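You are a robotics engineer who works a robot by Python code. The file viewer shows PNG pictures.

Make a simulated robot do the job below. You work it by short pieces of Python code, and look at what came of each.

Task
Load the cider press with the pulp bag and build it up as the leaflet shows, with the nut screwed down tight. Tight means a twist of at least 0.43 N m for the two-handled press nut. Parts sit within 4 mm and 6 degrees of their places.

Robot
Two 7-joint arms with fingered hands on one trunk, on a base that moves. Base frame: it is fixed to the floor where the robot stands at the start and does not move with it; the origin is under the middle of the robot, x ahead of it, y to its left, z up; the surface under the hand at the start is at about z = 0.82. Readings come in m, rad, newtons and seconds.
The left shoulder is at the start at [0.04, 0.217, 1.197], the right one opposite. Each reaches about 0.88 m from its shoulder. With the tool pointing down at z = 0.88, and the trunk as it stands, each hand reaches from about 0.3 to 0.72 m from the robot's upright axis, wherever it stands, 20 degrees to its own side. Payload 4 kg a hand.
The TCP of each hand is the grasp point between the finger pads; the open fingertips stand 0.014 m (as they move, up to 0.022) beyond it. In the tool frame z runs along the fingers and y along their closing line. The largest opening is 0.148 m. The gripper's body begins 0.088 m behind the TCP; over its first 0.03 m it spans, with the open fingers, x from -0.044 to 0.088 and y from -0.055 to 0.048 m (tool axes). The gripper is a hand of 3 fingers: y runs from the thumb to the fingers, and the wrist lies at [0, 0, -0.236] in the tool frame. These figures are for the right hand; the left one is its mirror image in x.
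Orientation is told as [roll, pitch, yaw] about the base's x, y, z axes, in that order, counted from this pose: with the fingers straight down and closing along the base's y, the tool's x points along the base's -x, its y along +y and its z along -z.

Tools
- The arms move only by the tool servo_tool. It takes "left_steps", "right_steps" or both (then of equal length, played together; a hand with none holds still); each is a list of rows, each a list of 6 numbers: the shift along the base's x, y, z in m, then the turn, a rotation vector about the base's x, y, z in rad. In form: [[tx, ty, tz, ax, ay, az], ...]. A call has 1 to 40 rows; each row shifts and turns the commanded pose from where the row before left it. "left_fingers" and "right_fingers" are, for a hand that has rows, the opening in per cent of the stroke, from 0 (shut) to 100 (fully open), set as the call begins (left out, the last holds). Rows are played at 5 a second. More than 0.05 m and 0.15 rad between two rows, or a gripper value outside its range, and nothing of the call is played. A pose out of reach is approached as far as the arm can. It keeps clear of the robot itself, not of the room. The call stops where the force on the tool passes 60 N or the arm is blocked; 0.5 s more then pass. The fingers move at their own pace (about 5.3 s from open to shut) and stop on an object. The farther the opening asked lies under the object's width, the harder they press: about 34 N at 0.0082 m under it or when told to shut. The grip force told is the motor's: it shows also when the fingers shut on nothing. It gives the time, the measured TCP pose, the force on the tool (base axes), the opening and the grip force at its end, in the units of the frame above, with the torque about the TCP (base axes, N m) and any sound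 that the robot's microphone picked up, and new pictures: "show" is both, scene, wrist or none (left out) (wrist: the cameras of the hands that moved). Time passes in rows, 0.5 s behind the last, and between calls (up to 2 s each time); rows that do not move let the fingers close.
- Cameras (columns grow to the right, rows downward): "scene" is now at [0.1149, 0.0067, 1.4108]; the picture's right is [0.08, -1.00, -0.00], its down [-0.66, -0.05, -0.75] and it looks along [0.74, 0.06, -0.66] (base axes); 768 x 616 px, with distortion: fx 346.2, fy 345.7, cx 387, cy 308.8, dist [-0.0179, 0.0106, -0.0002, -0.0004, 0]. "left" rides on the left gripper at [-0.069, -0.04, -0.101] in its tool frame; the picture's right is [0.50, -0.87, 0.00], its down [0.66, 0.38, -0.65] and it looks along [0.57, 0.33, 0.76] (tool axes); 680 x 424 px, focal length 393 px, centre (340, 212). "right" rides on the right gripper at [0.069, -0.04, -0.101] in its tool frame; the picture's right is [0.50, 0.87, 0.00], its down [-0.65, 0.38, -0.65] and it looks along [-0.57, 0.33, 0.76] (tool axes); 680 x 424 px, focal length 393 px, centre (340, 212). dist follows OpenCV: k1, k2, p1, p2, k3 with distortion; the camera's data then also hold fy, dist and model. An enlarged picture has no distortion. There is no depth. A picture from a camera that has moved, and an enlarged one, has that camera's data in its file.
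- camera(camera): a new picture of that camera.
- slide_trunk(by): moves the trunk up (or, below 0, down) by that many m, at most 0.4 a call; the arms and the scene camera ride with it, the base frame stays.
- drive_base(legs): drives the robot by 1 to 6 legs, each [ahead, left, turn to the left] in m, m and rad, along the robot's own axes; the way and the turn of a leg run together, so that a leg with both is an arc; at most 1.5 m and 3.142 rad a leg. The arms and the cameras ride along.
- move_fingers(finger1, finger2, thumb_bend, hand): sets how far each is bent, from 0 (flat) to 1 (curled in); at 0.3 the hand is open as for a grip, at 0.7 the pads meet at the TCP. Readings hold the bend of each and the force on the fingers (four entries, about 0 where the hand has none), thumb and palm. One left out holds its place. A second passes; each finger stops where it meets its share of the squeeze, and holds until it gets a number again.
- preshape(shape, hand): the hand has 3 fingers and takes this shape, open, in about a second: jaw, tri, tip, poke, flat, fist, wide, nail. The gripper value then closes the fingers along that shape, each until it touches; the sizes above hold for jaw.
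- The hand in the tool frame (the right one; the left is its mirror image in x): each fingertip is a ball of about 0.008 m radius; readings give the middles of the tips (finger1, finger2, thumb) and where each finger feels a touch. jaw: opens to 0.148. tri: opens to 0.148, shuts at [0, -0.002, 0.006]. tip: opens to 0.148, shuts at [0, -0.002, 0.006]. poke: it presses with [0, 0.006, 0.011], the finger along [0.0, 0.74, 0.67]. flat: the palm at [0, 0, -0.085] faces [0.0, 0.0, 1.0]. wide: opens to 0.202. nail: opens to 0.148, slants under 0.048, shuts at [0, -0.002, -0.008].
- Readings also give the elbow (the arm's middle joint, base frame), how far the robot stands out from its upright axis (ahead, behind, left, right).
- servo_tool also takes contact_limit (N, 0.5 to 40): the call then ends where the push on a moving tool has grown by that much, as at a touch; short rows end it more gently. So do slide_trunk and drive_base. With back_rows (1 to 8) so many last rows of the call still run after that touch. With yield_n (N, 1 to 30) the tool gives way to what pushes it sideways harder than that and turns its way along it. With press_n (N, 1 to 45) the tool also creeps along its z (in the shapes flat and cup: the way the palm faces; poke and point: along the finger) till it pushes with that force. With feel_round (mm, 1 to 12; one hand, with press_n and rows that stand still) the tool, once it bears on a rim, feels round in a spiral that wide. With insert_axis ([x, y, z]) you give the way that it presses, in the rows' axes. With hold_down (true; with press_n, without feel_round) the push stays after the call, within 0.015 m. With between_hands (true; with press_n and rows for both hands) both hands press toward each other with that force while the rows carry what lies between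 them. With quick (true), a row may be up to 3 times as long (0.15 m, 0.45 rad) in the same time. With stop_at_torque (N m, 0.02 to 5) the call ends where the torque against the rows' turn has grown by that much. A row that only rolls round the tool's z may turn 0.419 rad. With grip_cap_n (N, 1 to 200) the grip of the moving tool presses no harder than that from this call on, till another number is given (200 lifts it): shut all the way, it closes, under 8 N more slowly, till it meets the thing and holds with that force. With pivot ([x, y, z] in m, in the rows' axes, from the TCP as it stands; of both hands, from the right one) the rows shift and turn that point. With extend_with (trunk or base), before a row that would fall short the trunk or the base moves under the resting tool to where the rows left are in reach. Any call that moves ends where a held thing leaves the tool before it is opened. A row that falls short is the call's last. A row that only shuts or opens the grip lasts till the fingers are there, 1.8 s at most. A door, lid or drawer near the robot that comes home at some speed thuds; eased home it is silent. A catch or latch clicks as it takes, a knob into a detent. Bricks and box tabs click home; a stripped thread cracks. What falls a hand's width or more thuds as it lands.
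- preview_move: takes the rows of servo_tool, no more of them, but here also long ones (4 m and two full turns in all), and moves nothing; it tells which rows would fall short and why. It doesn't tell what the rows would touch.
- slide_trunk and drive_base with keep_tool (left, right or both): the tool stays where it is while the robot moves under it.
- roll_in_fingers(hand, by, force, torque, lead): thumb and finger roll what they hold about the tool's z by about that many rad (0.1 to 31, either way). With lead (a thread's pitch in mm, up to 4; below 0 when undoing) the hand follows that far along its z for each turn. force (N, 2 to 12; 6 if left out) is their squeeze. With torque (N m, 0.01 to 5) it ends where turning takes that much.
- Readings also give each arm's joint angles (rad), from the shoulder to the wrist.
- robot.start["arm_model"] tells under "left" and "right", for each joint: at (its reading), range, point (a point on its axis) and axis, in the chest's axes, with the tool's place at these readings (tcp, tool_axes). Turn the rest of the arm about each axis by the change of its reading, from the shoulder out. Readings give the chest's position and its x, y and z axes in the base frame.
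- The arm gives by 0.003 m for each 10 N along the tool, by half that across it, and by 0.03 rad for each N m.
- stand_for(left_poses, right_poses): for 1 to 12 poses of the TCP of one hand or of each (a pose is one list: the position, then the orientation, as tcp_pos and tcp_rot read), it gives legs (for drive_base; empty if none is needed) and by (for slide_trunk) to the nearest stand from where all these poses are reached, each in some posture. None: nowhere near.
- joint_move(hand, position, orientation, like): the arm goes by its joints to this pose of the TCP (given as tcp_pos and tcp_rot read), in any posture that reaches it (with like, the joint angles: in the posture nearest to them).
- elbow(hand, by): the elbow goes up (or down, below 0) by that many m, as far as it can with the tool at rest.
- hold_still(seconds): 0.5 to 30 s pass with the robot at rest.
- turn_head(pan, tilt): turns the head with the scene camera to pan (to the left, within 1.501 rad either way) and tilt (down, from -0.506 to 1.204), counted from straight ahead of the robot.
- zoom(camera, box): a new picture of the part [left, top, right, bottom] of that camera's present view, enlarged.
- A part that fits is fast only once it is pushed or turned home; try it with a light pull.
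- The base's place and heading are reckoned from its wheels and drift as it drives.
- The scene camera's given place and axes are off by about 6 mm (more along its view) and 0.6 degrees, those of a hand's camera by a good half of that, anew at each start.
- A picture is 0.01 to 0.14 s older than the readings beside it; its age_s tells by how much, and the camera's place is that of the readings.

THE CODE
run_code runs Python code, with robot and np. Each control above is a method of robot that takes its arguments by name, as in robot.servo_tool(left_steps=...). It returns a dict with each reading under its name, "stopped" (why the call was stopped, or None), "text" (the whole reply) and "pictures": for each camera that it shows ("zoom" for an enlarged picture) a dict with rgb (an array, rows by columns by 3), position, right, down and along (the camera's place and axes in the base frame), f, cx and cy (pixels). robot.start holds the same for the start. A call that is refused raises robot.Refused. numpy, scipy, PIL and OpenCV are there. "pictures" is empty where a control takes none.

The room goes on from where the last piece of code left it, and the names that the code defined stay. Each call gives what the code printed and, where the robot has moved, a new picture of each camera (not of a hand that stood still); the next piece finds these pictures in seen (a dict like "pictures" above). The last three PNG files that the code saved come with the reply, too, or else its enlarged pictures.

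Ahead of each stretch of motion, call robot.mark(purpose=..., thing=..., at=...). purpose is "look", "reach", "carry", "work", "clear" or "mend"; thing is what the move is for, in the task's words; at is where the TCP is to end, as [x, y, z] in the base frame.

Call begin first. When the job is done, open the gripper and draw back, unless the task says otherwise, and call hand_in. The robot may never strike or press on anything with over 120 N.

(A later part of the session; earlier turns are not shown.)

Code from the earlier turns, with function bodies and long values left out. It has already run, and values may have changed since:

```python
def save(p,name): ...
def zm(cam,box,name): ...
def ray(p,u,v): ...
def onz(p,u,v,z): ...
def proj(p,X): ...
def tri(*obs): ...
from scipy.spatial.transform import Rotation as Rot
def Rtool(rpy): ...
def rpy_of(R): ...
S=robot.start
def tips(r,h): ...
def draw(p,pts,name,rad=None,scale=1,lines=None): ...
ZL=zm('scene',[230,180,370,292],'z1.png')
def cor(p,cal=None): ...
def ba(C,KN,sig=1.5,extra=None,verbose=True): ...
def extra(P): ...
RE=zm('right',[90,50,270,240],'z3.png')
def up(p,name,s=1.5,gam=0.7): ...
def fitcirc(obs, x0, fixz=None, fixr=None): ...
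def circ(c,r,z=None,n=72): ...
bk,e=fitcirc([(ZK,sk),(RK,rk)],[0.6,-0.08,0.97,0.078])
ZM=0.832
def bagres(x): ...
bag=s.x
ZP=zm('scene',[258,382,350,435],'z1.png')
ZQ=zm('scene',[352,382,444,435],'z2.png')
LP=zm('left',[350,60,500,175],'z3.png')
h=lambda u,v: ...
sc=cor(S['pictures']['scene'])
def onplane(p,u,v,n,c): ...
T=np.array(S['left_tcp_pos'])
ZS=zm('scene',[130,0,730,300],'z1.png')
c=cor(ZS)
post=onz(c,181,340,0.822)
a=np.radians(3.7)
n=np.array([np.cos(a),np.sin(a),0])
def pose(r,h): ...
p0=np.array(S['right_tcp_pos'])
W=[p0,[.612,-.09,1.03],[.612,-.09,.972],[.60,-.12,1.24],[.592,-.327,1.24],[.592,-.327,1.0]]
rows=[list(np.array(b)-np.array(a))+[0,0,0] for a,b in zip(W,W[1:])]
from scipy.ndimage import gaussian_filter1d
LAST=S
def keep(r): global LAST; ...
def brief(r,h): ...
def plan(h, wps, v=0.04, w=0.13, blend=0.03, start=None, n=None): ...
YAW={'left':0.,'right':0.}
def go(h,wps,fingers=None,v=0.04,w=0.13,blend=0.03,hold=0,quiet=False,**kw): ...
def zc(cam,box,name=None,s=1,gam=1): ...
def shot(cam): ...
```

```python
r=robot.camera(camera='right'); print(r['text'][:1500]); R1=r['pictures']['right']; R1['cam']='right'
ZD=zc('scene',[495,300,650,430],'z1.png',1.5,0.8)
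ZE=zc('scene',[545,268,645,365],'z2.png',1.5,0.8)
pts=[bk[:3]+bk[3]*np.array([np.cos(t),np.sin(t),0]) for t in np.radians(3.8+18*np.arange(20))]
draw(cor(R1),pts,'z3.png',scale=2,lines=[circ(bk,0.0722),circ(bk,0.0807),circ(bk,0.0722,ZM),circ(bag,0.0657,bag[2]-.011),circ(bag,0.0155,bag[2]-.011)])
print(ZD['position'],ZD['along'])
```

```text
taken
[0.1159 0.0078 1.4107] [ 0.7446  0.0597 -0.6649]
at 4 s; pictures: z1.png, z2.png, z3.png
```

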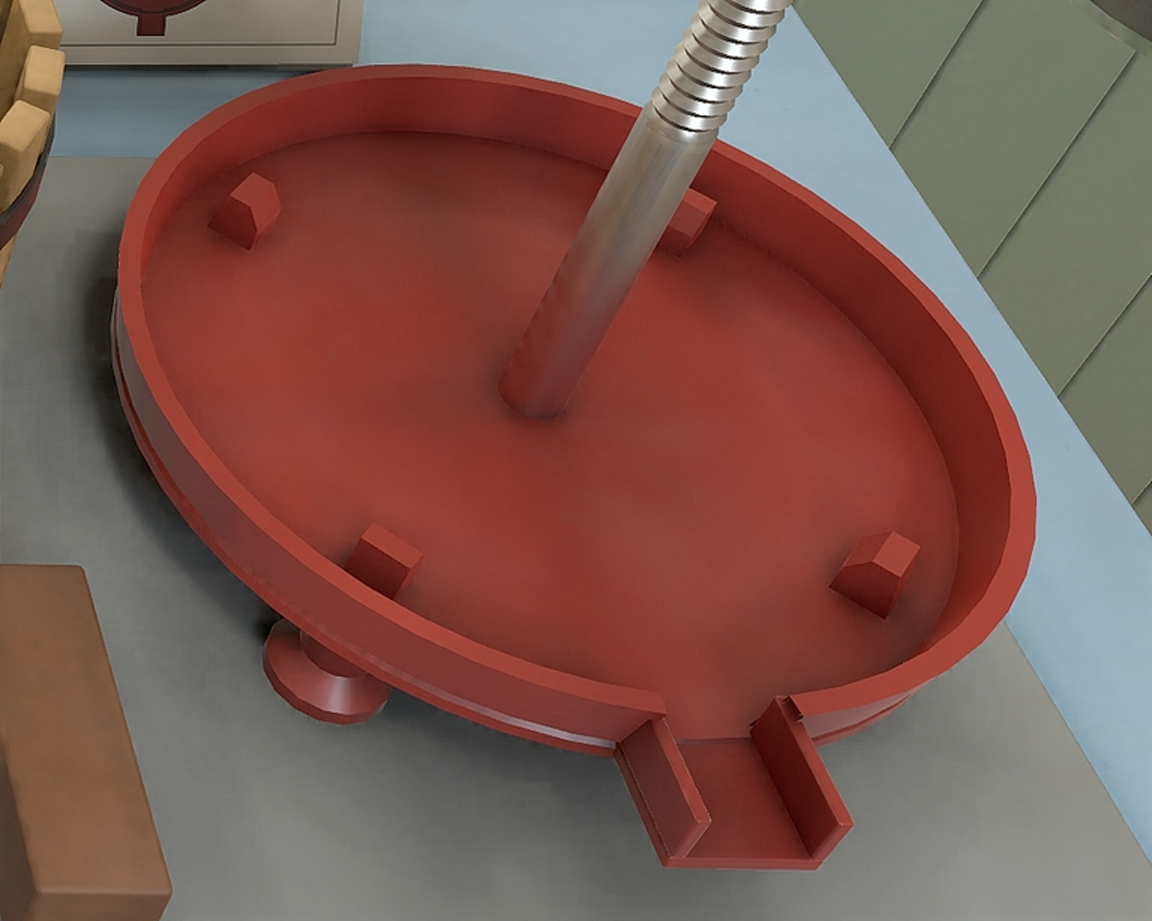

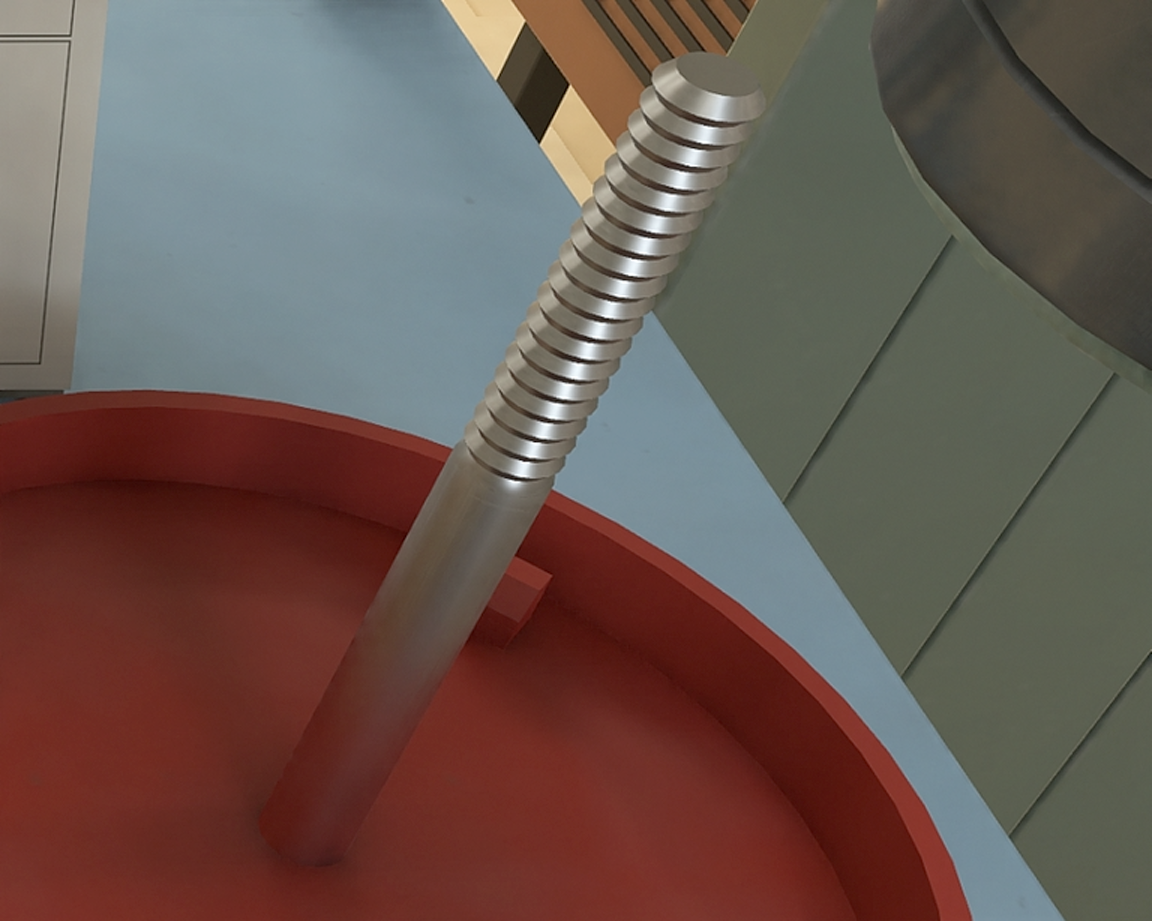

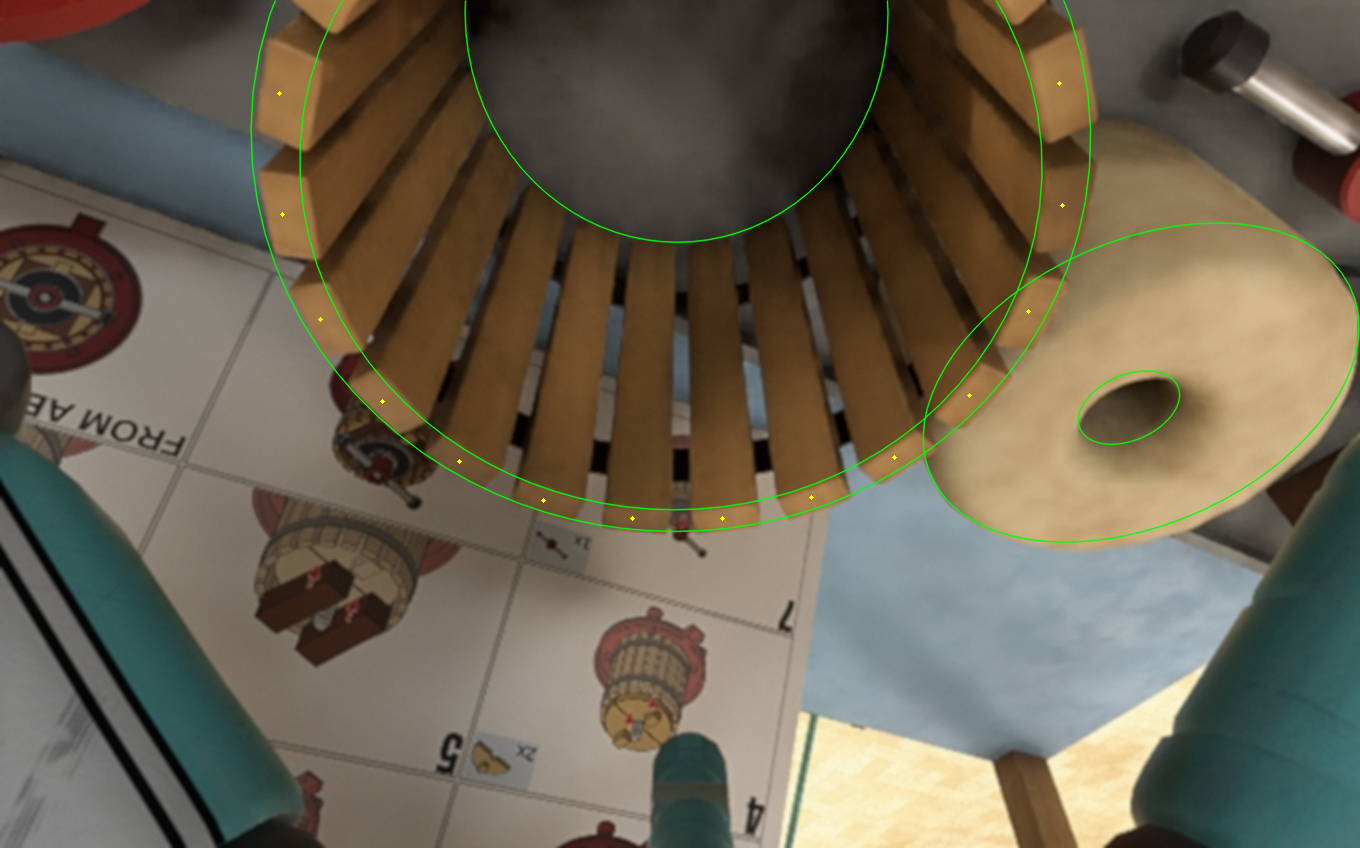

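```python
g=lambda u,v,s=1.5:((u+.5)/s-.5,(v+.5)/s-.5)
C2={'l1a':[(ZD,*g(372,523)),(RE,*h(820,277))],'l1b':[(ZD,*g(424,554)),(RE,*h(778,212))],'l1c':[(ZD,*g(411,570)),(RE,*h(813,197))],'l1d':[(ZD,*g(359,540)),(RE,*h(853,264))],
'l2ib':[(ZD,*g(250,249)),(RE,*h(698,645))],'l2ob':[(ZD,*g(210,226)),(RE,*h(731,684))],'l2st':[(ZD,*g(250,206)),(RE,*h(693,703))]}
for k,o in C2.items(): print(k,*tri(*[(cor(p),u,v) for p,u,v in o]))
zd=[g(*a) for a in [(119,255),(135,195),(185,131),(260,88),(340,68),(420,64),(520,74),(620,100),(760,165),(850,225),(950,330),(1010,420),(1036,505),(1022,585),(975,650),(890,697)]]
re2=np.array([(1005,400),(1005,520),(970,640),(900,720),(780,797),(620,826),(450,820),(350,797)])/2-.25
print('rim',fitcirc([(ZD,zd),(RE,re2)],[0.59,-0.33,0.89,0.12]))
for zf in (0.864,0.866,0.868):
    print('floor',fitcirc([(ZD,[g(*a) for a in [(260,155),(330,136),(400,131),(500,141),(600,168),(780,260),(870,350),(935,440),(958,520),(950,600)]])],[0.59,-0.33,0.89,0.12],fixz=zf))
    print(' foot',fitcirc([(ZE,[g(*a) for a in [(260,825),(272,848),(298,863),(322,865),(344,855)]])],[0.59,-0.33,0.89,0.009],fixz=zf),fitcirc([(RE,[h(*a) for a in [(403,307),(425,300),(455,309),(475,330),(481,355)]])],[0.594,-0.327,0.89,0.009],fixz=zf))
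for uv in [(667,868),(817,869)]: print('spout',onz(cor(ZD),*g(*uv),0.862))
for uv in [(250,249),(830,586)]: print('lug inner',onz(cor(ZD),*g(*uv),0.866))
for uv in [(718,74),(512,455)]:
    print([onz(cor(ZE),*g(*uv),z) for z in ((1.05,1.055,1.06,1.065) if uv[1]<100 else (.965,.97,.975))])
print(R1['position'],LAST['right_tcp_pos'])
```

```text
l1a [ 0.526  -0.2609  0.885 ] [0.0004 0.0004]
l1b [ 0.5168 -0.2719  0.8854] [0.0005 0.0005]
l1c [ 0.5108 -0.267   0.8856] [0.0003 0.0003]
l1d [ 0.5205 -0.2563  0.8845] [0.0004 0.0004]
l2ib [ 0.6409 -0.2572  0.8697] [0.0007 0.0007]
l2ob [ 0.6496 -0.247   0.8693] [0.0004 0.0004]
l2st [ 0.6417 -0.2527  0.8874] [0.0007 0.0007]
rim (array([ 0.5869, -0.3238,  0.891 ,  0.1192]), np.float64(0.001442142646104735))
floor (array([ 0.5914, -0.3278,  0.864 ,  0.1117]), np.float64(0.0005892584898367074))
 foot (array([ 0.5927, -0.3289,  0.864 ,  0.0088]), np.float64(0.00014532199789900438)) (array([ 0.5926, -0.3273,  0.864 ,  0.0085]), np.float64(8.41580917032323e-05))
floor (array([ 0.5896, -0.3266,  0.866 ,  0.1113]), np.float64(0.0005871261308935245))
 foot (array([ 0.591 , -0.3277,  0.866 ,  0.0087]), np.float64(0.00014479611890637006)) (array([ 0.5911, -0.3268,  0.866 ,  0.0085]), np.float64(8.365180847907331e-05))
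floor (array([ 0.5879, -0.3254,  0.868 ,  0.1109]), np.float64(0.0005849937719502901))
 foot (array([ 0.5892, -0.3265,  0.868 ,  0.0087]), np.float64(0.00014427023991134808)) (array([ 0.5896, -0.3263,  0.868 ,  0.0084]), np.float64(8.31455253084149e-05))
spout [ 0.4426 -0.3189  0.862 ]
spout [ 0.4455 -0.3558  0.862 ]
lug inner [ 0.6434 -0.2587  0.866 ]
lug inner [ 0.5294 -0.3887  0.866 ]
[array([ 0.6218, -0.3485,  1.05  ]), array([ 0.6148, -0.3438,  1.055 ]), array([ 0.6077, -0.339 ,  1.06  ]), array([ 0.6007, -0.3342,  1.065 ])]
[array([ 0.6077, -0.3394,  0.965 ]), array([ 0.6021, -0.3356,  0.97  ]), array([ 0.5966, -0.3319,  0.975 ])]
[ 0.5428 -0.1267  1.1216] [0.6108, -0.0873, 1.0207]
at 4 s; pictures: none, as the robot has not moved
```

```python
AX=np.array([0.589,-0.326]); ZF=0.8685; ZT=1.0735
def refresh(h):
    p=shot(h); R=Rtool(LAST[h+'_tcp_rot']); c=np.array([-0.069 if h=='left' else 0.069,-0.04,-0.101])
    return p['position']-R@c
LAST=dict(LAST); LAST['right_tcp_pos']=list(refresh('right')); print(LAST['right_tcp_pos'])
r=go('right',[[0.6120,-0.0895,0.969,0]],fingers=93,v=0.02,blend=0.008)
r=brief(robot.servo_tool(right_steps=[[0]*6]*5,right_fingers=65),'right')
```

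```text
[np.float64(0.6116990055673228), np.float64(-0.08659902001683166), np.float64(1.0205711009847995)]
t 5.6 stopped None
  tcp_pos [0.6119, -0.0921, 0.9682]
  tcp_rot [0.001, 0.001, 0.0]
  ft_force [-0.4, -0.1, 0.7]
  moment [-0.01, 0.01, 0.0]
  opening 0.1872
  gripper_force 0.0
  bend [0.13, 0.13, 0.06]
  finger forces [0.0, 0.0, 0.1, 0.1, 0.0, 0.0]
  fingertips [[0.0885, 0.051, -0.0072], [-0.0883, 0.0508, -0.007], [0.0005, -0.1019, -0.0081]]
  joint angles [1.548, 0.26, -1.48, 1.121, -2.293, 2.002, 1.763]
  elbow [0.4006, -0.281, 1.1901]
  | right joints allow a turn about the tool's z of: [1.396, -4.887]
t 7.4 stopped None
  tcp_pos [0.6118, -0.0912, 0.9697]
  tcp_rot [0.003, 0.001, -0.001]
  ft_force [-0.1, 0.4, 3.1]
  moment [0.09, -0.04, -0.02]
  opening 0.1619
  gripper_force 34.1
  bend [0.25, 0.23, 0.17]
  finger forces [37.4, 39.0, 0.0, 0.0, 36.2, 0.0]
  fingertips [[0.0773, 0.0434, 0.0017], [-0.0794, 0.0453, -0.0001], [-0.0001, -0.0871, 0.0013]]
  joint angles [1.548, 0.264, -1.477, 1.122, -2.292, 2.0, 1.765]
  elbow [0.3996, -0.2838, 1.1938]
  | right joints allow a turn about the tool's z of: [1.396, -4.887] | right_mean force: [0.27, 0.61, 1.91] | right_touch: [[0.0725, 0.0411, -0.0101], [-0.0728, 0.0421, -0.0098], [0.0004, -0.0818, -0.0084]]
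at 7 s; pictures: scene, right
```

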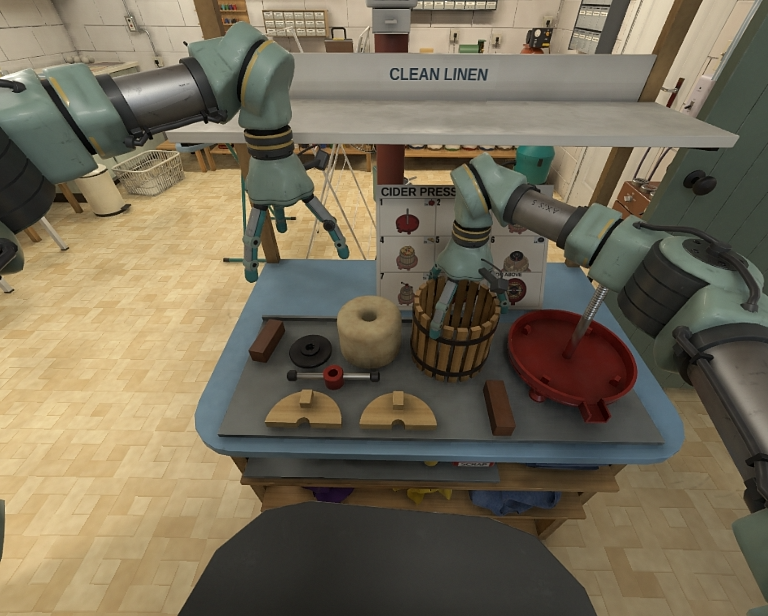

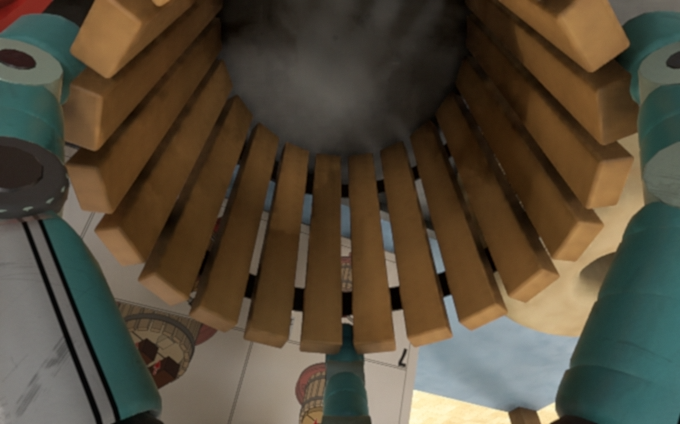

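```python
CMD={'left':np.r_[S['left_tcp_pos'],0,0,0],'right':np.array([0.6122,-0.0925,0.9684,0,0,0])}
def go(h,wps,fingers=None,v=0.04,w=0.13,blend=0.03,hold=0,quiet=False,**kw):
    YAW[h]=CMD[h][5]
    rows,E=plan(h,wps,v,w,blend,start=CMD[h]); rows+= [[0.]*6]*hold
    while rows:
        a={h+'_steps':rows[:40]}; rows=rows[40:]
        if fingers is not None: a[h+'_fingers']=fingers
        r=keep(robot.servo_tool(**a,**kw))
        if r['stopped']: break
    CMD[h]=E[-1].copy()
    if r['stopped']: sync(h,r)
    if not quiet or r['stopped']: brief(r,h); print('  cmd',CMD[h])
    return r
def sync(h,r=None,yaw=None):
    r=r or LAST
    q=np.r_[r[h+'_tcp_pos'],r[h+'_tcp_rot']]; y=CMD[h][5] if yaw is None else yaw
    q[5]+=2*np.pi*np.round((y-q[5])/(2*np.pi)); CMD[h]=q
G0=shot('right')
robot.mark(purpose='carry',thing='basket',at=[0.589,-0.326,1.006])
r=go('right',[[0.612,-0.092,1.02,0],[0.59,-0.11,1.11,0]],v=0.03,blend=0.025)
```

```text
t 9.6 stopped None
  tcp_pos [0.5884, -0.1085, 1.112]
  tcp_rot [0.0, 0.003, 0.001]
  ft_force [0.2, -0.1, -6.3]
  moment [0.01, -0.02, 0.01]
  opening 0.1617
  gripper_force 34.3
  bend [0.25, 0.23, 0.17]
  finger forces [37.6, 40.8, 0.1, 0.0, 37.0, 0.1]
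  fingertips [[0.0759, 0.0441, 0.0015], [-0.0794, 0.0453, -0.0001], [-0.0001, -0.087, 0.0028]]
  joint angles [1.824, 0.307, -1.52, 1.161, -2.192, 2.227, 1.655]
  elbow [0.3843, -0.2969, 1.2865]
  | right joints allow a turn about the tool's z of: [1.571, -4.712] | right_touch: [[0.0706, 0.042, -0.0103], [-0.0742, 0.0422, -0.0104], [0.0001, -0.082, -0.0099]]
  cmd [ 0.59 -0.11  1.11  0.    0.    0.  ]
at 10 s; pictures: scene, right
```

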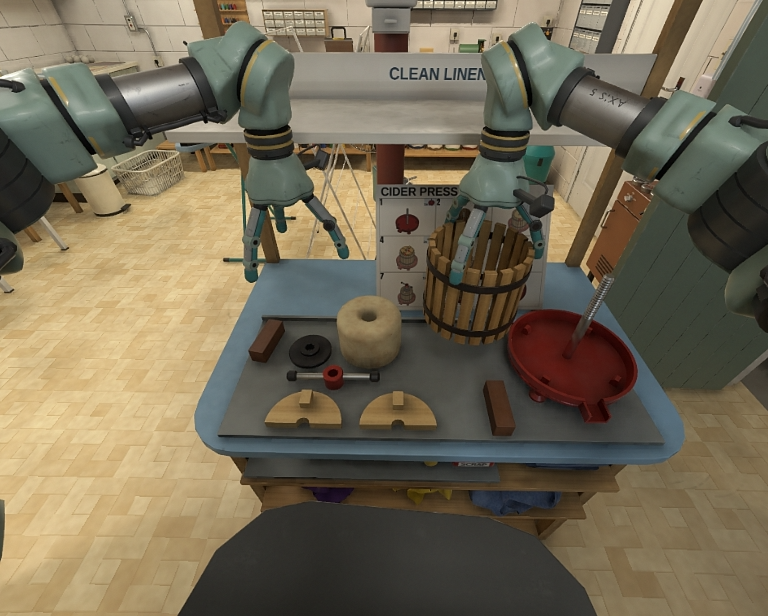

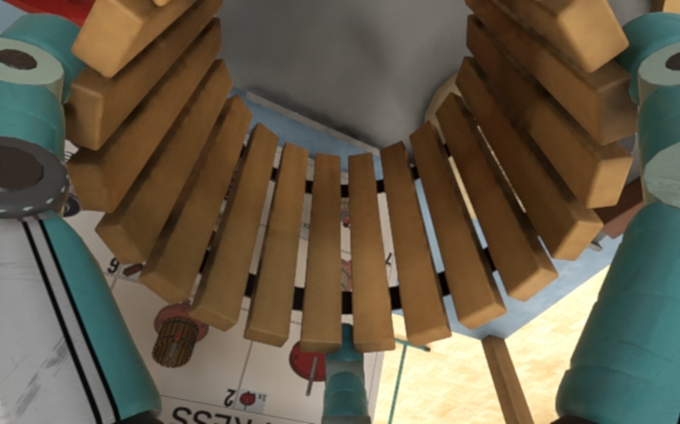

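```python
r=go('right',[[0.585,-0.15,1.24,0],[0.589,-0.3275,1.24,0],[0.589,-0.3275,1.04,0]],v=0.035,blend=0.025)
print(r['chest position'],r['trunk travel left (down, up)'])
R2=shot('right'); T=refresh('right'); print(T)
cb=T+[0,0.0015,-0.1377]
draw(cor(R2),[np.r_[AX,ZF],np.r_[AX,ZT]],'z1.png',scale=2,lines=[circ(cb,0.0722),circ(AX,0.0087,ZF),circ(AX,0.0087,ZT-.003),circ(AX,0.0087,0.982)])
ZD2=zc('scene',[495,290,660,430])
draw(cor(ZD2),[np.r_[AX,ZF]],'z2.png',scale=1.5,lines=[circ(cb,0.0807),circ(AX,0.086,ZF)])
```

```text
t 14.6 stopped None
  tcp_pos [0.5873, -0.3252, 1.0415]
  tcp_rot [0.002, 0.004, 0.001]
  ft_force [-0.2, 0.0, -6.3]
  moment [-0.03, 0.0, 0.0]
  opening 0.1612
  gripper_force 33.8
  bend [0.25, 0.23, 0.17]
  finger forces [38.3, 42.0, 0.0, 0.0, 36.0, 0.1]
  fingertips [[0.0759, 0.0441, 0.0015], [-0.0794, 0.0453, -0.0001], [-0.0001, -0.087, 0.0028]]
  joint angles [1.733, 0.731, -1.588, 1.255, -2.196, 2.087, 1.389]
  elbow [0.3261, -0.4388, 1.2425]
  | right joints allow a turn about the tool's z of: [1.92, -4.363] | right_touch: [[0.071, 0.0421, -0.0095], [-0.0743, 0.042, -0.0092], [0.0002, -0.0821, -0.0097]]
  cmd [ 0.589  -0.3275  1.04    0.      0.      0.    ]
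[0.0068, -0.0007, 1.1959] [-0.368, 0.138]
[ 0.5899 -0.3251  1.0416]
at 15 s; pictures: scene, right, z1.png, z2.png
```

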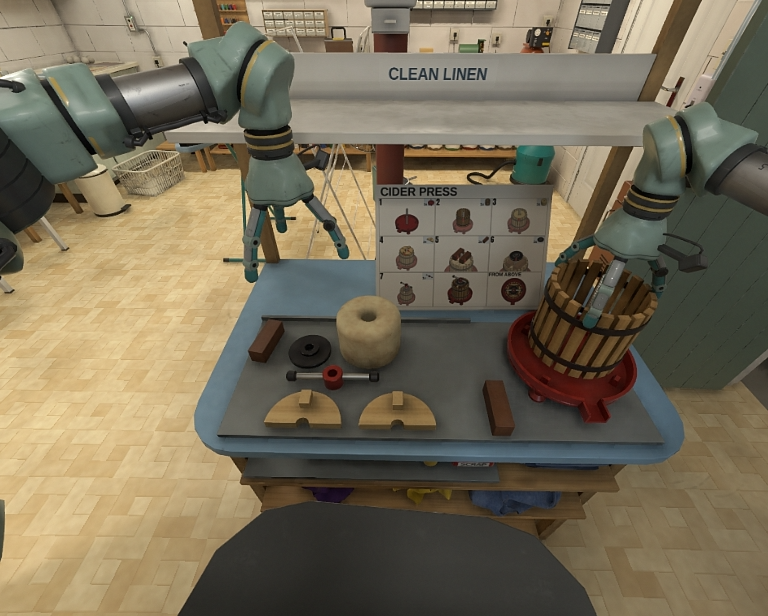

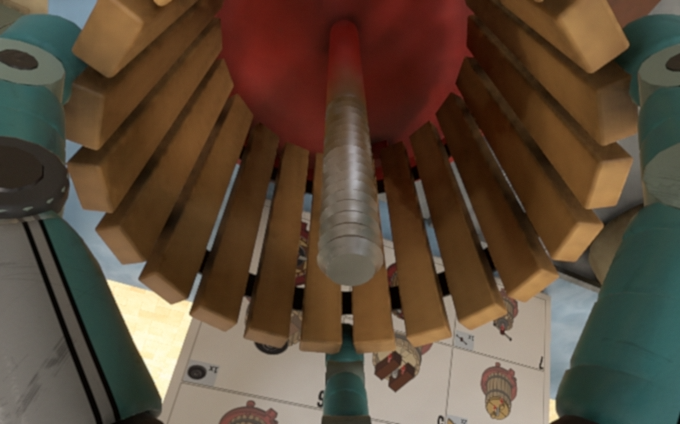

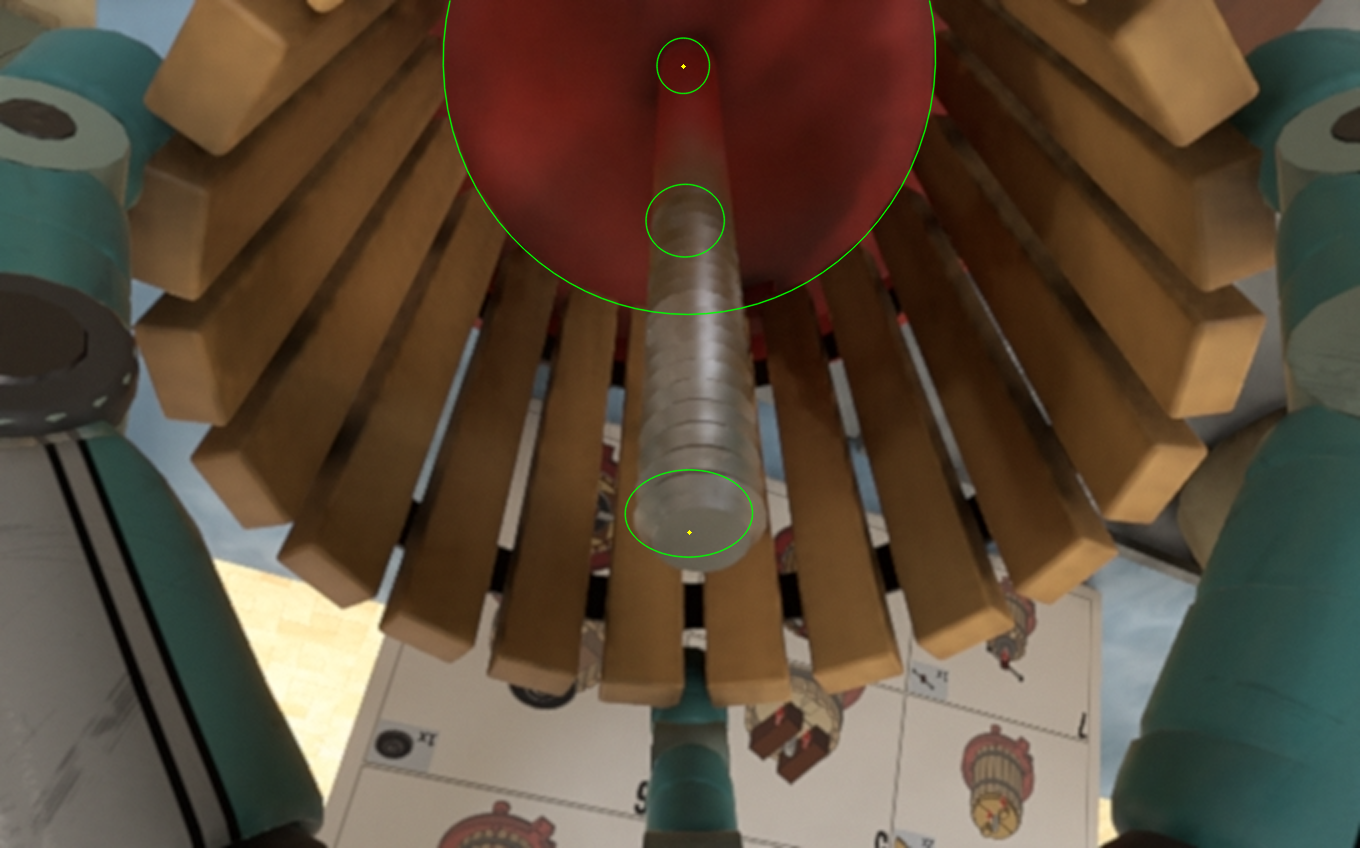

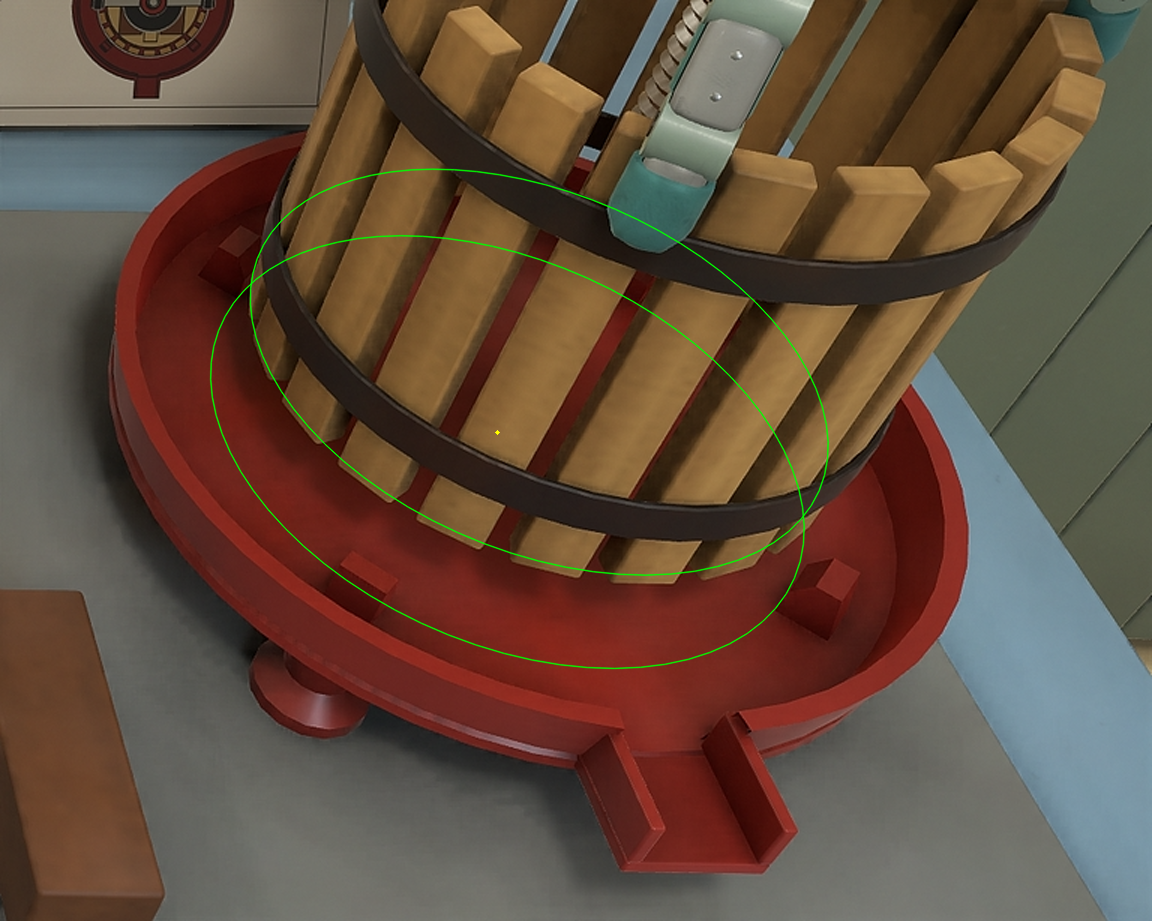

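```python
def down(h,d,step=0.004,lim=4,dxy=(0,0),quiet=False,**kw):
    n=int(np.ceil(d/step)); rows=[[0,0,-d/n,0,0,0] for _ in range(n)]
    k=min(n,2)
    for i in range(k): rows[i][0]=float(dxy[0])/k; rows[i][1]=float(dxy[1])/k
    r=keep(robot.servo_tool(**{h+'_steps':rows},contact_limit=lim,**kw))
    CMD[h][:2]+=dxy
    if r['stopped']: sync(h,r)
    else: CMD[h][2]-=d
    if not quiet: brief(r,h)
    return r
r=down('right',0.040,step=0.005,lim=5)
```

```text
t 16.8 stopped stopped in row 8 (right hand): the force on the tool changed by as much as was asked; the commanded pose now lies on the row's line, as far along as the tool got
  tcp_pos [0.5868, -0.3279, 1.0102]
  tcp_rot [0.004, 0.002, 0.002]
  ft_force [0.1, 0.4, -5.4]
  moment [0.06, -0.06, 0.0]
  opening 0.1612
  gripper_force 34.0
  bend [0.25, 0.23, 0.17]
  finger forces [38.4, 41.8, 0.0, 0.0, 35.7, 0.0]
  fingertips [[0.0759, 0.0441, 0.0015], [-0.0794, 0.0453, -0.0001], [-0.0001, -0.087, 0.0028]]
  joint angles [1.669, 0.749, -1.569, 1.286, -2.199, 2.028, 1.433]
  elbow [0.3263, -0.4421, 1.2243]
  | right joints allow a turn about the tool's z of: [1.92, -4.538] | stopped in row 8 (right hand): the force on the tool changed by as much as was asked; the commanded pose now lies on the row's line, as far along as the tool got | right_touch: [[0.0711, 0.0421, -0.0103], [-0.0743, 0.042, -0.0103], [-0.0001, -0.0818, -0.0084]]
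at 17 s; pictures: scene, right
```

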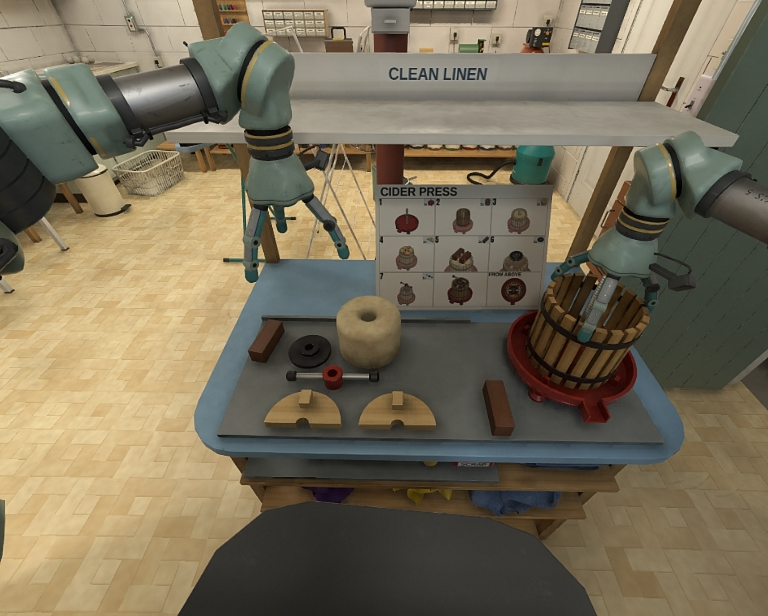

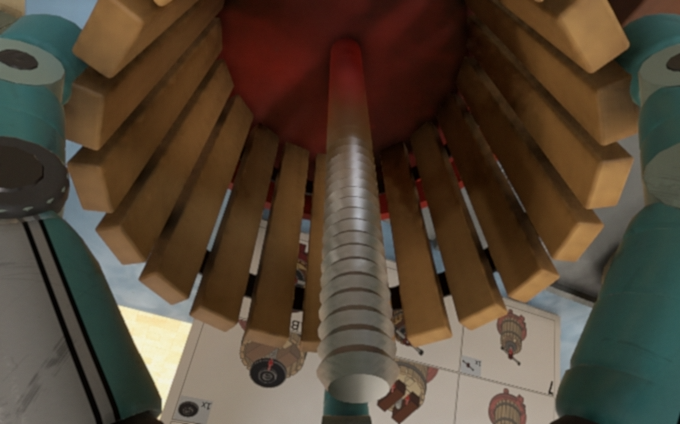

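```python
R3=shot('right'); T=refresh('right'); print(T)
RZ=zc('right',[195,0,495,187],'z1.png',2,0.6)
ZD3=zc('scene',[495,290,660,430],'z2.png',1.5,0.7)
```

```text
[ 0.588  -0.3269  1.0088]
at 17 s; pictures: z1.png, z2.png
```

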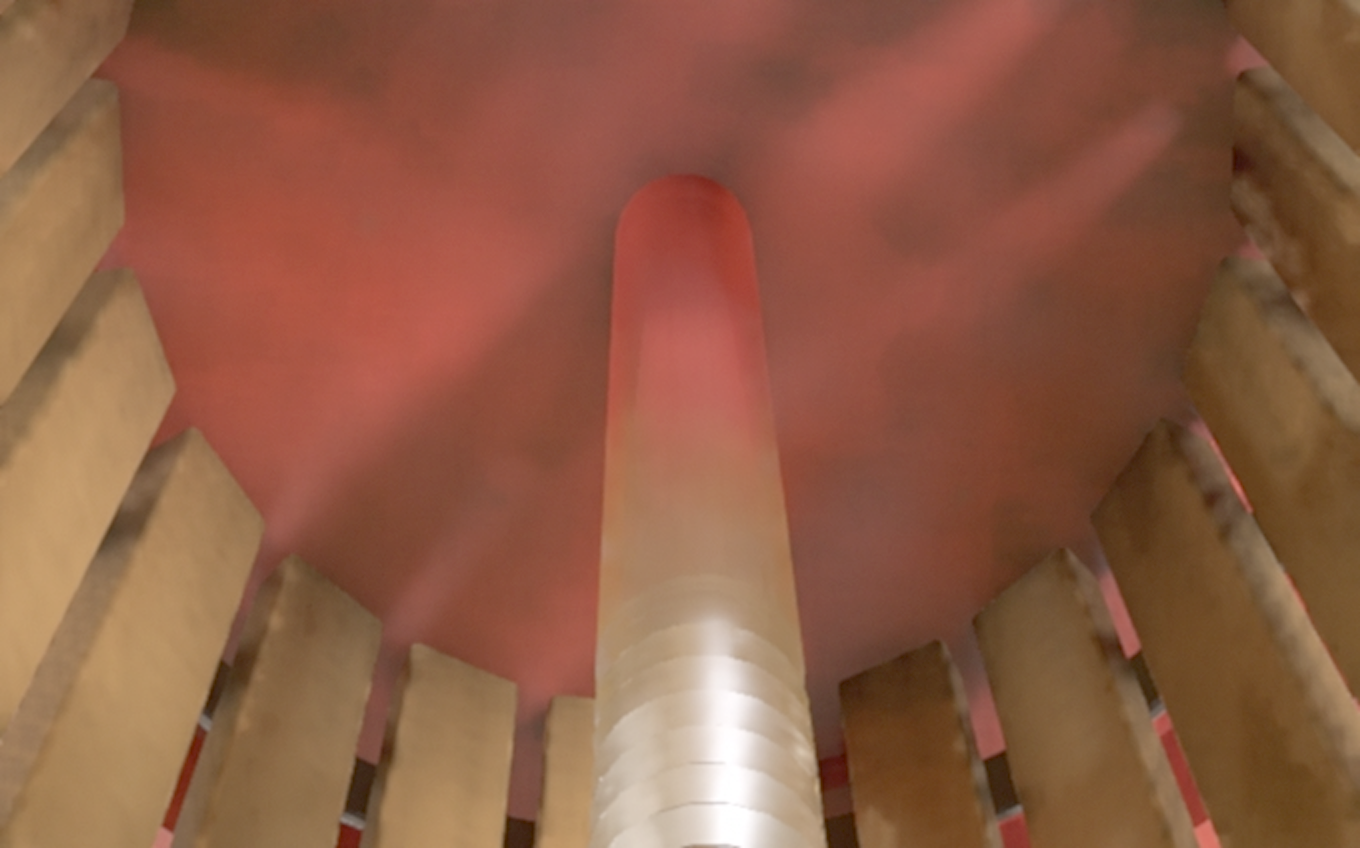

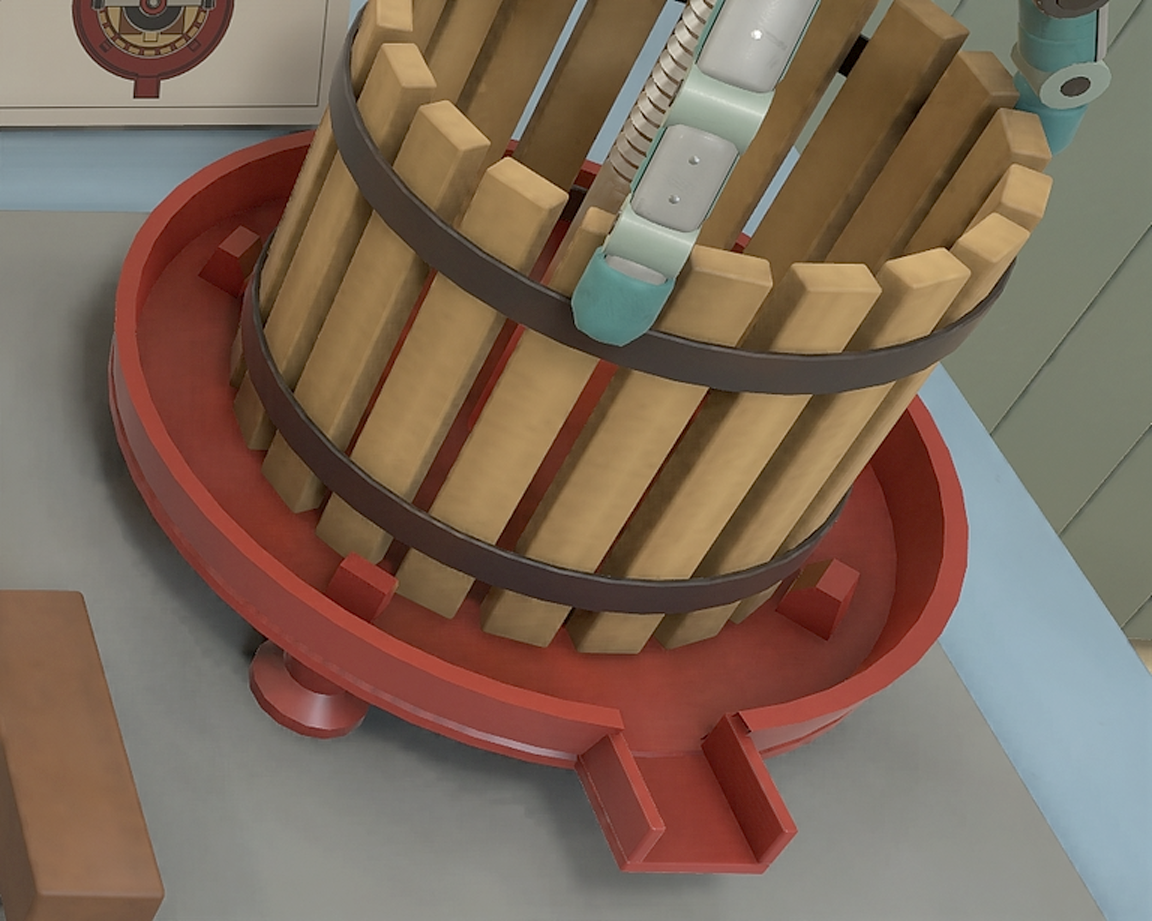

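```python
bb=[h(*a) for a in [(120,150),(155,328),(231,476),(338,589),(466,664),(893,661),(1020,584),(1126,468),(1202,320),(1235,140)]]
ff=[h(*a) for a in [(615,240),(625,205),(650,183),(686,174),(722,184),(744,208),(753,240)]]
for z in (0.869,0.871):
    print(fitcirc([(RZ,bb)],[.589,-.326,z,.072],fixz=z),fitcirc([(RZ,ff)],[.589,-.326,z,.009],fixz=z))
```

```text
(array([ 0.5887, -0.3251,  0.869 ,  0.0727]), np.float64(0.00011164436613314491)) (array([ 0.5887, -0.3242,  0.869 ,  0.0092]), np.float64(7.302423332593614e-05))
(array([ 0.5881, -0.3255,  0.871 ,  0.0721]), np.float64(0.00011072225825854733)) (array([ 0.5881, -0.3245,  0.871 ,  0.0092]), np.float64(7.242110197351775e-05))
at 17 s; pictures: none, as the robot has not moved
```

```python
def go2(wl,wr,lf=None,rf=None,v=0.04,w=0.13,blend=0.03,**kw):
    for h_ in ('left','right'): YAW[h_]=CMD[h_][5]
    a,Ea=plan('left',wl,v,w,blend,start=CMD['left']); b,Eb=plan('right',wr,v,w,blend,start=CMD['right'])
    n=max(len(a),len(b)); a+=[[0.]*6]*(n-len(a)); b+=[[0.]*6]*(n-len(b))
    k={}
    if lf is not None: k['left_fingers']=lf
    if rf is not None: k['right_fingers']=rf
    while a:
        r=keep(robot.servo_tool(left_steps=a[:40],right_steps=b[:40],**k,**kw)); a=a[40:]; b=b[40:]
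        if r['stopped']: break
    CMD['left']=Ea[-1].copy(); CMD['right']=Eb[-1].copy()
    if r['stopped']: sync('left'); sync('right')
    brief(r,'left'); brief(r,'right'); return r
robot.mark(purpose='clear',thing='basket',at=[0.39,-0.30,1.12])
r=brief(robot.servo_tool(right_steps=[[0,0.0005,-0.001,0,0,0]]+[[0]*6]*4,right_fingers=93),'right')
sync('right')
if r['right_opening']>0.178:
    r=go2([[0.53,0.29,1.09,2.0]],[[0.588,-0.327,1.125,0],[0.39,-0.30,1.12,0]],blend=0.025)
    Lp=[[.611,.08,.93,0,0,2.0],[.589,-.326,1.19,0,0,2.0],[.589,-.326,1.03,0,0,2.0],[.455,.18,.865,0,0,1.63],[.542,-.33,1.0,0,0,-1.5],[.60,.32,.865,0,0,-3.0],[.586,.209,.85,0,0,2.6],[.589,-.295,1.02,0,0,-3.07]]
    Rp=[[.467,.011,.865,0,0,1.63],[.636,-.323,1.13,0,0,1.63],[.636,-.323,1.0,0,0,1.63],[.47,-.175,.865,0,0,0.06]]
    print(robot.stand_for(left_poses=Lp,right_poses=Rp)['text'])
```

```text
t 18.8 stopped None
  tcp_pos [0.5866, -0.3263, 1.0086]
  tcp_rot [0.002, 0.002, 0.002]
  ft_force [-0.9, -0.3, -0.2]
  moment [-0.01, -0.02, 0.03]
  opening 0.1869
  gripper_force 0.1
  bend [0.14, 0.13, 0.08]
  finger forces [0.1, 0.1, 0.1, 0.0, 0.0, 0.1]
  fingertips [[0.0871, 0.0518, -0.0068], [-0.0887, 0.0505, -0.0062], [0.0005, -0.1011, -0.0087]]
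  joint angles [1.665, 0.744, -1.569, 1.279, -2.199, 2.026, 1.433]
  elbow [0.3259, -0.4414, 1.2253]
  | right joints allow a turn about the tool's z of: [1.92, -4.538] | right_mean force: [0.09, -0.16, -0.34]
t 23.6 stopped None
  tcp_pos [0.5304, 0.2898, 1.0901]
  tcp_rot [0.001, -0.001, 2.002]
  ft_force [0.5, -0.5, -0.3]
  moment [0.0, -0.03, -0.03]
  opening 0.1478
  gripper_force 0.0
  bend [0.3, 0.3, 0.3]
  finger forces [0.1, 0.0, 0.0, 0.0, 0.1, 0.0]
  fingertips [[-0.0705, 0.0408, 0.0063], [0.0707, 0.0412, 0.0056], [0.0005, -0.0822, 0.0061]]
  joint angles [1.808, 0.794, -1.525, 1.538, -2.211, 2.238, 0.394]
  elbow [0.3097, 0.4566, 1.2609]
  | left joints allow a turn about the tool's z of: [3.491, -2.967] | right joints allow a turn about the tool's z of: [1.571, -4.887]
t 23.6 stopped None
  tcp_pos [0.3898, -0.2986, 1.1202]
  tcp_rot [-0.003, -0.001, 0.001]
  ft_force [-0.9, -0.2, 0.2]
  moment [0.01, 0.01, -0.01]
  opening 0.1869
  gripper_force 0.1
  bend [0.14, 0.13, 0.08]
  finger forces [0.0, 0.0, 0.0, 0.0, 0.0, 0.0]
  fingertips [[0.0871, 0.0518, -0.0068], [-0.0887, 0.0505, -0.0062], [0.0005, -0.1011, -0.0087]]
  joint angles [1.922, 1.047, -1.454, 2.066, -2.082, 2.344, 1.778]
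  elbow [0.2387, -0.5182, 1.2708]
  | left joints allow a turn about the tool's z of: [3.491, -2.967] | right joints allow a turn about the tool's z of: [1.571, -4.887]
legs: None
by: None
at 24 s; pictures: scene, right, left
```

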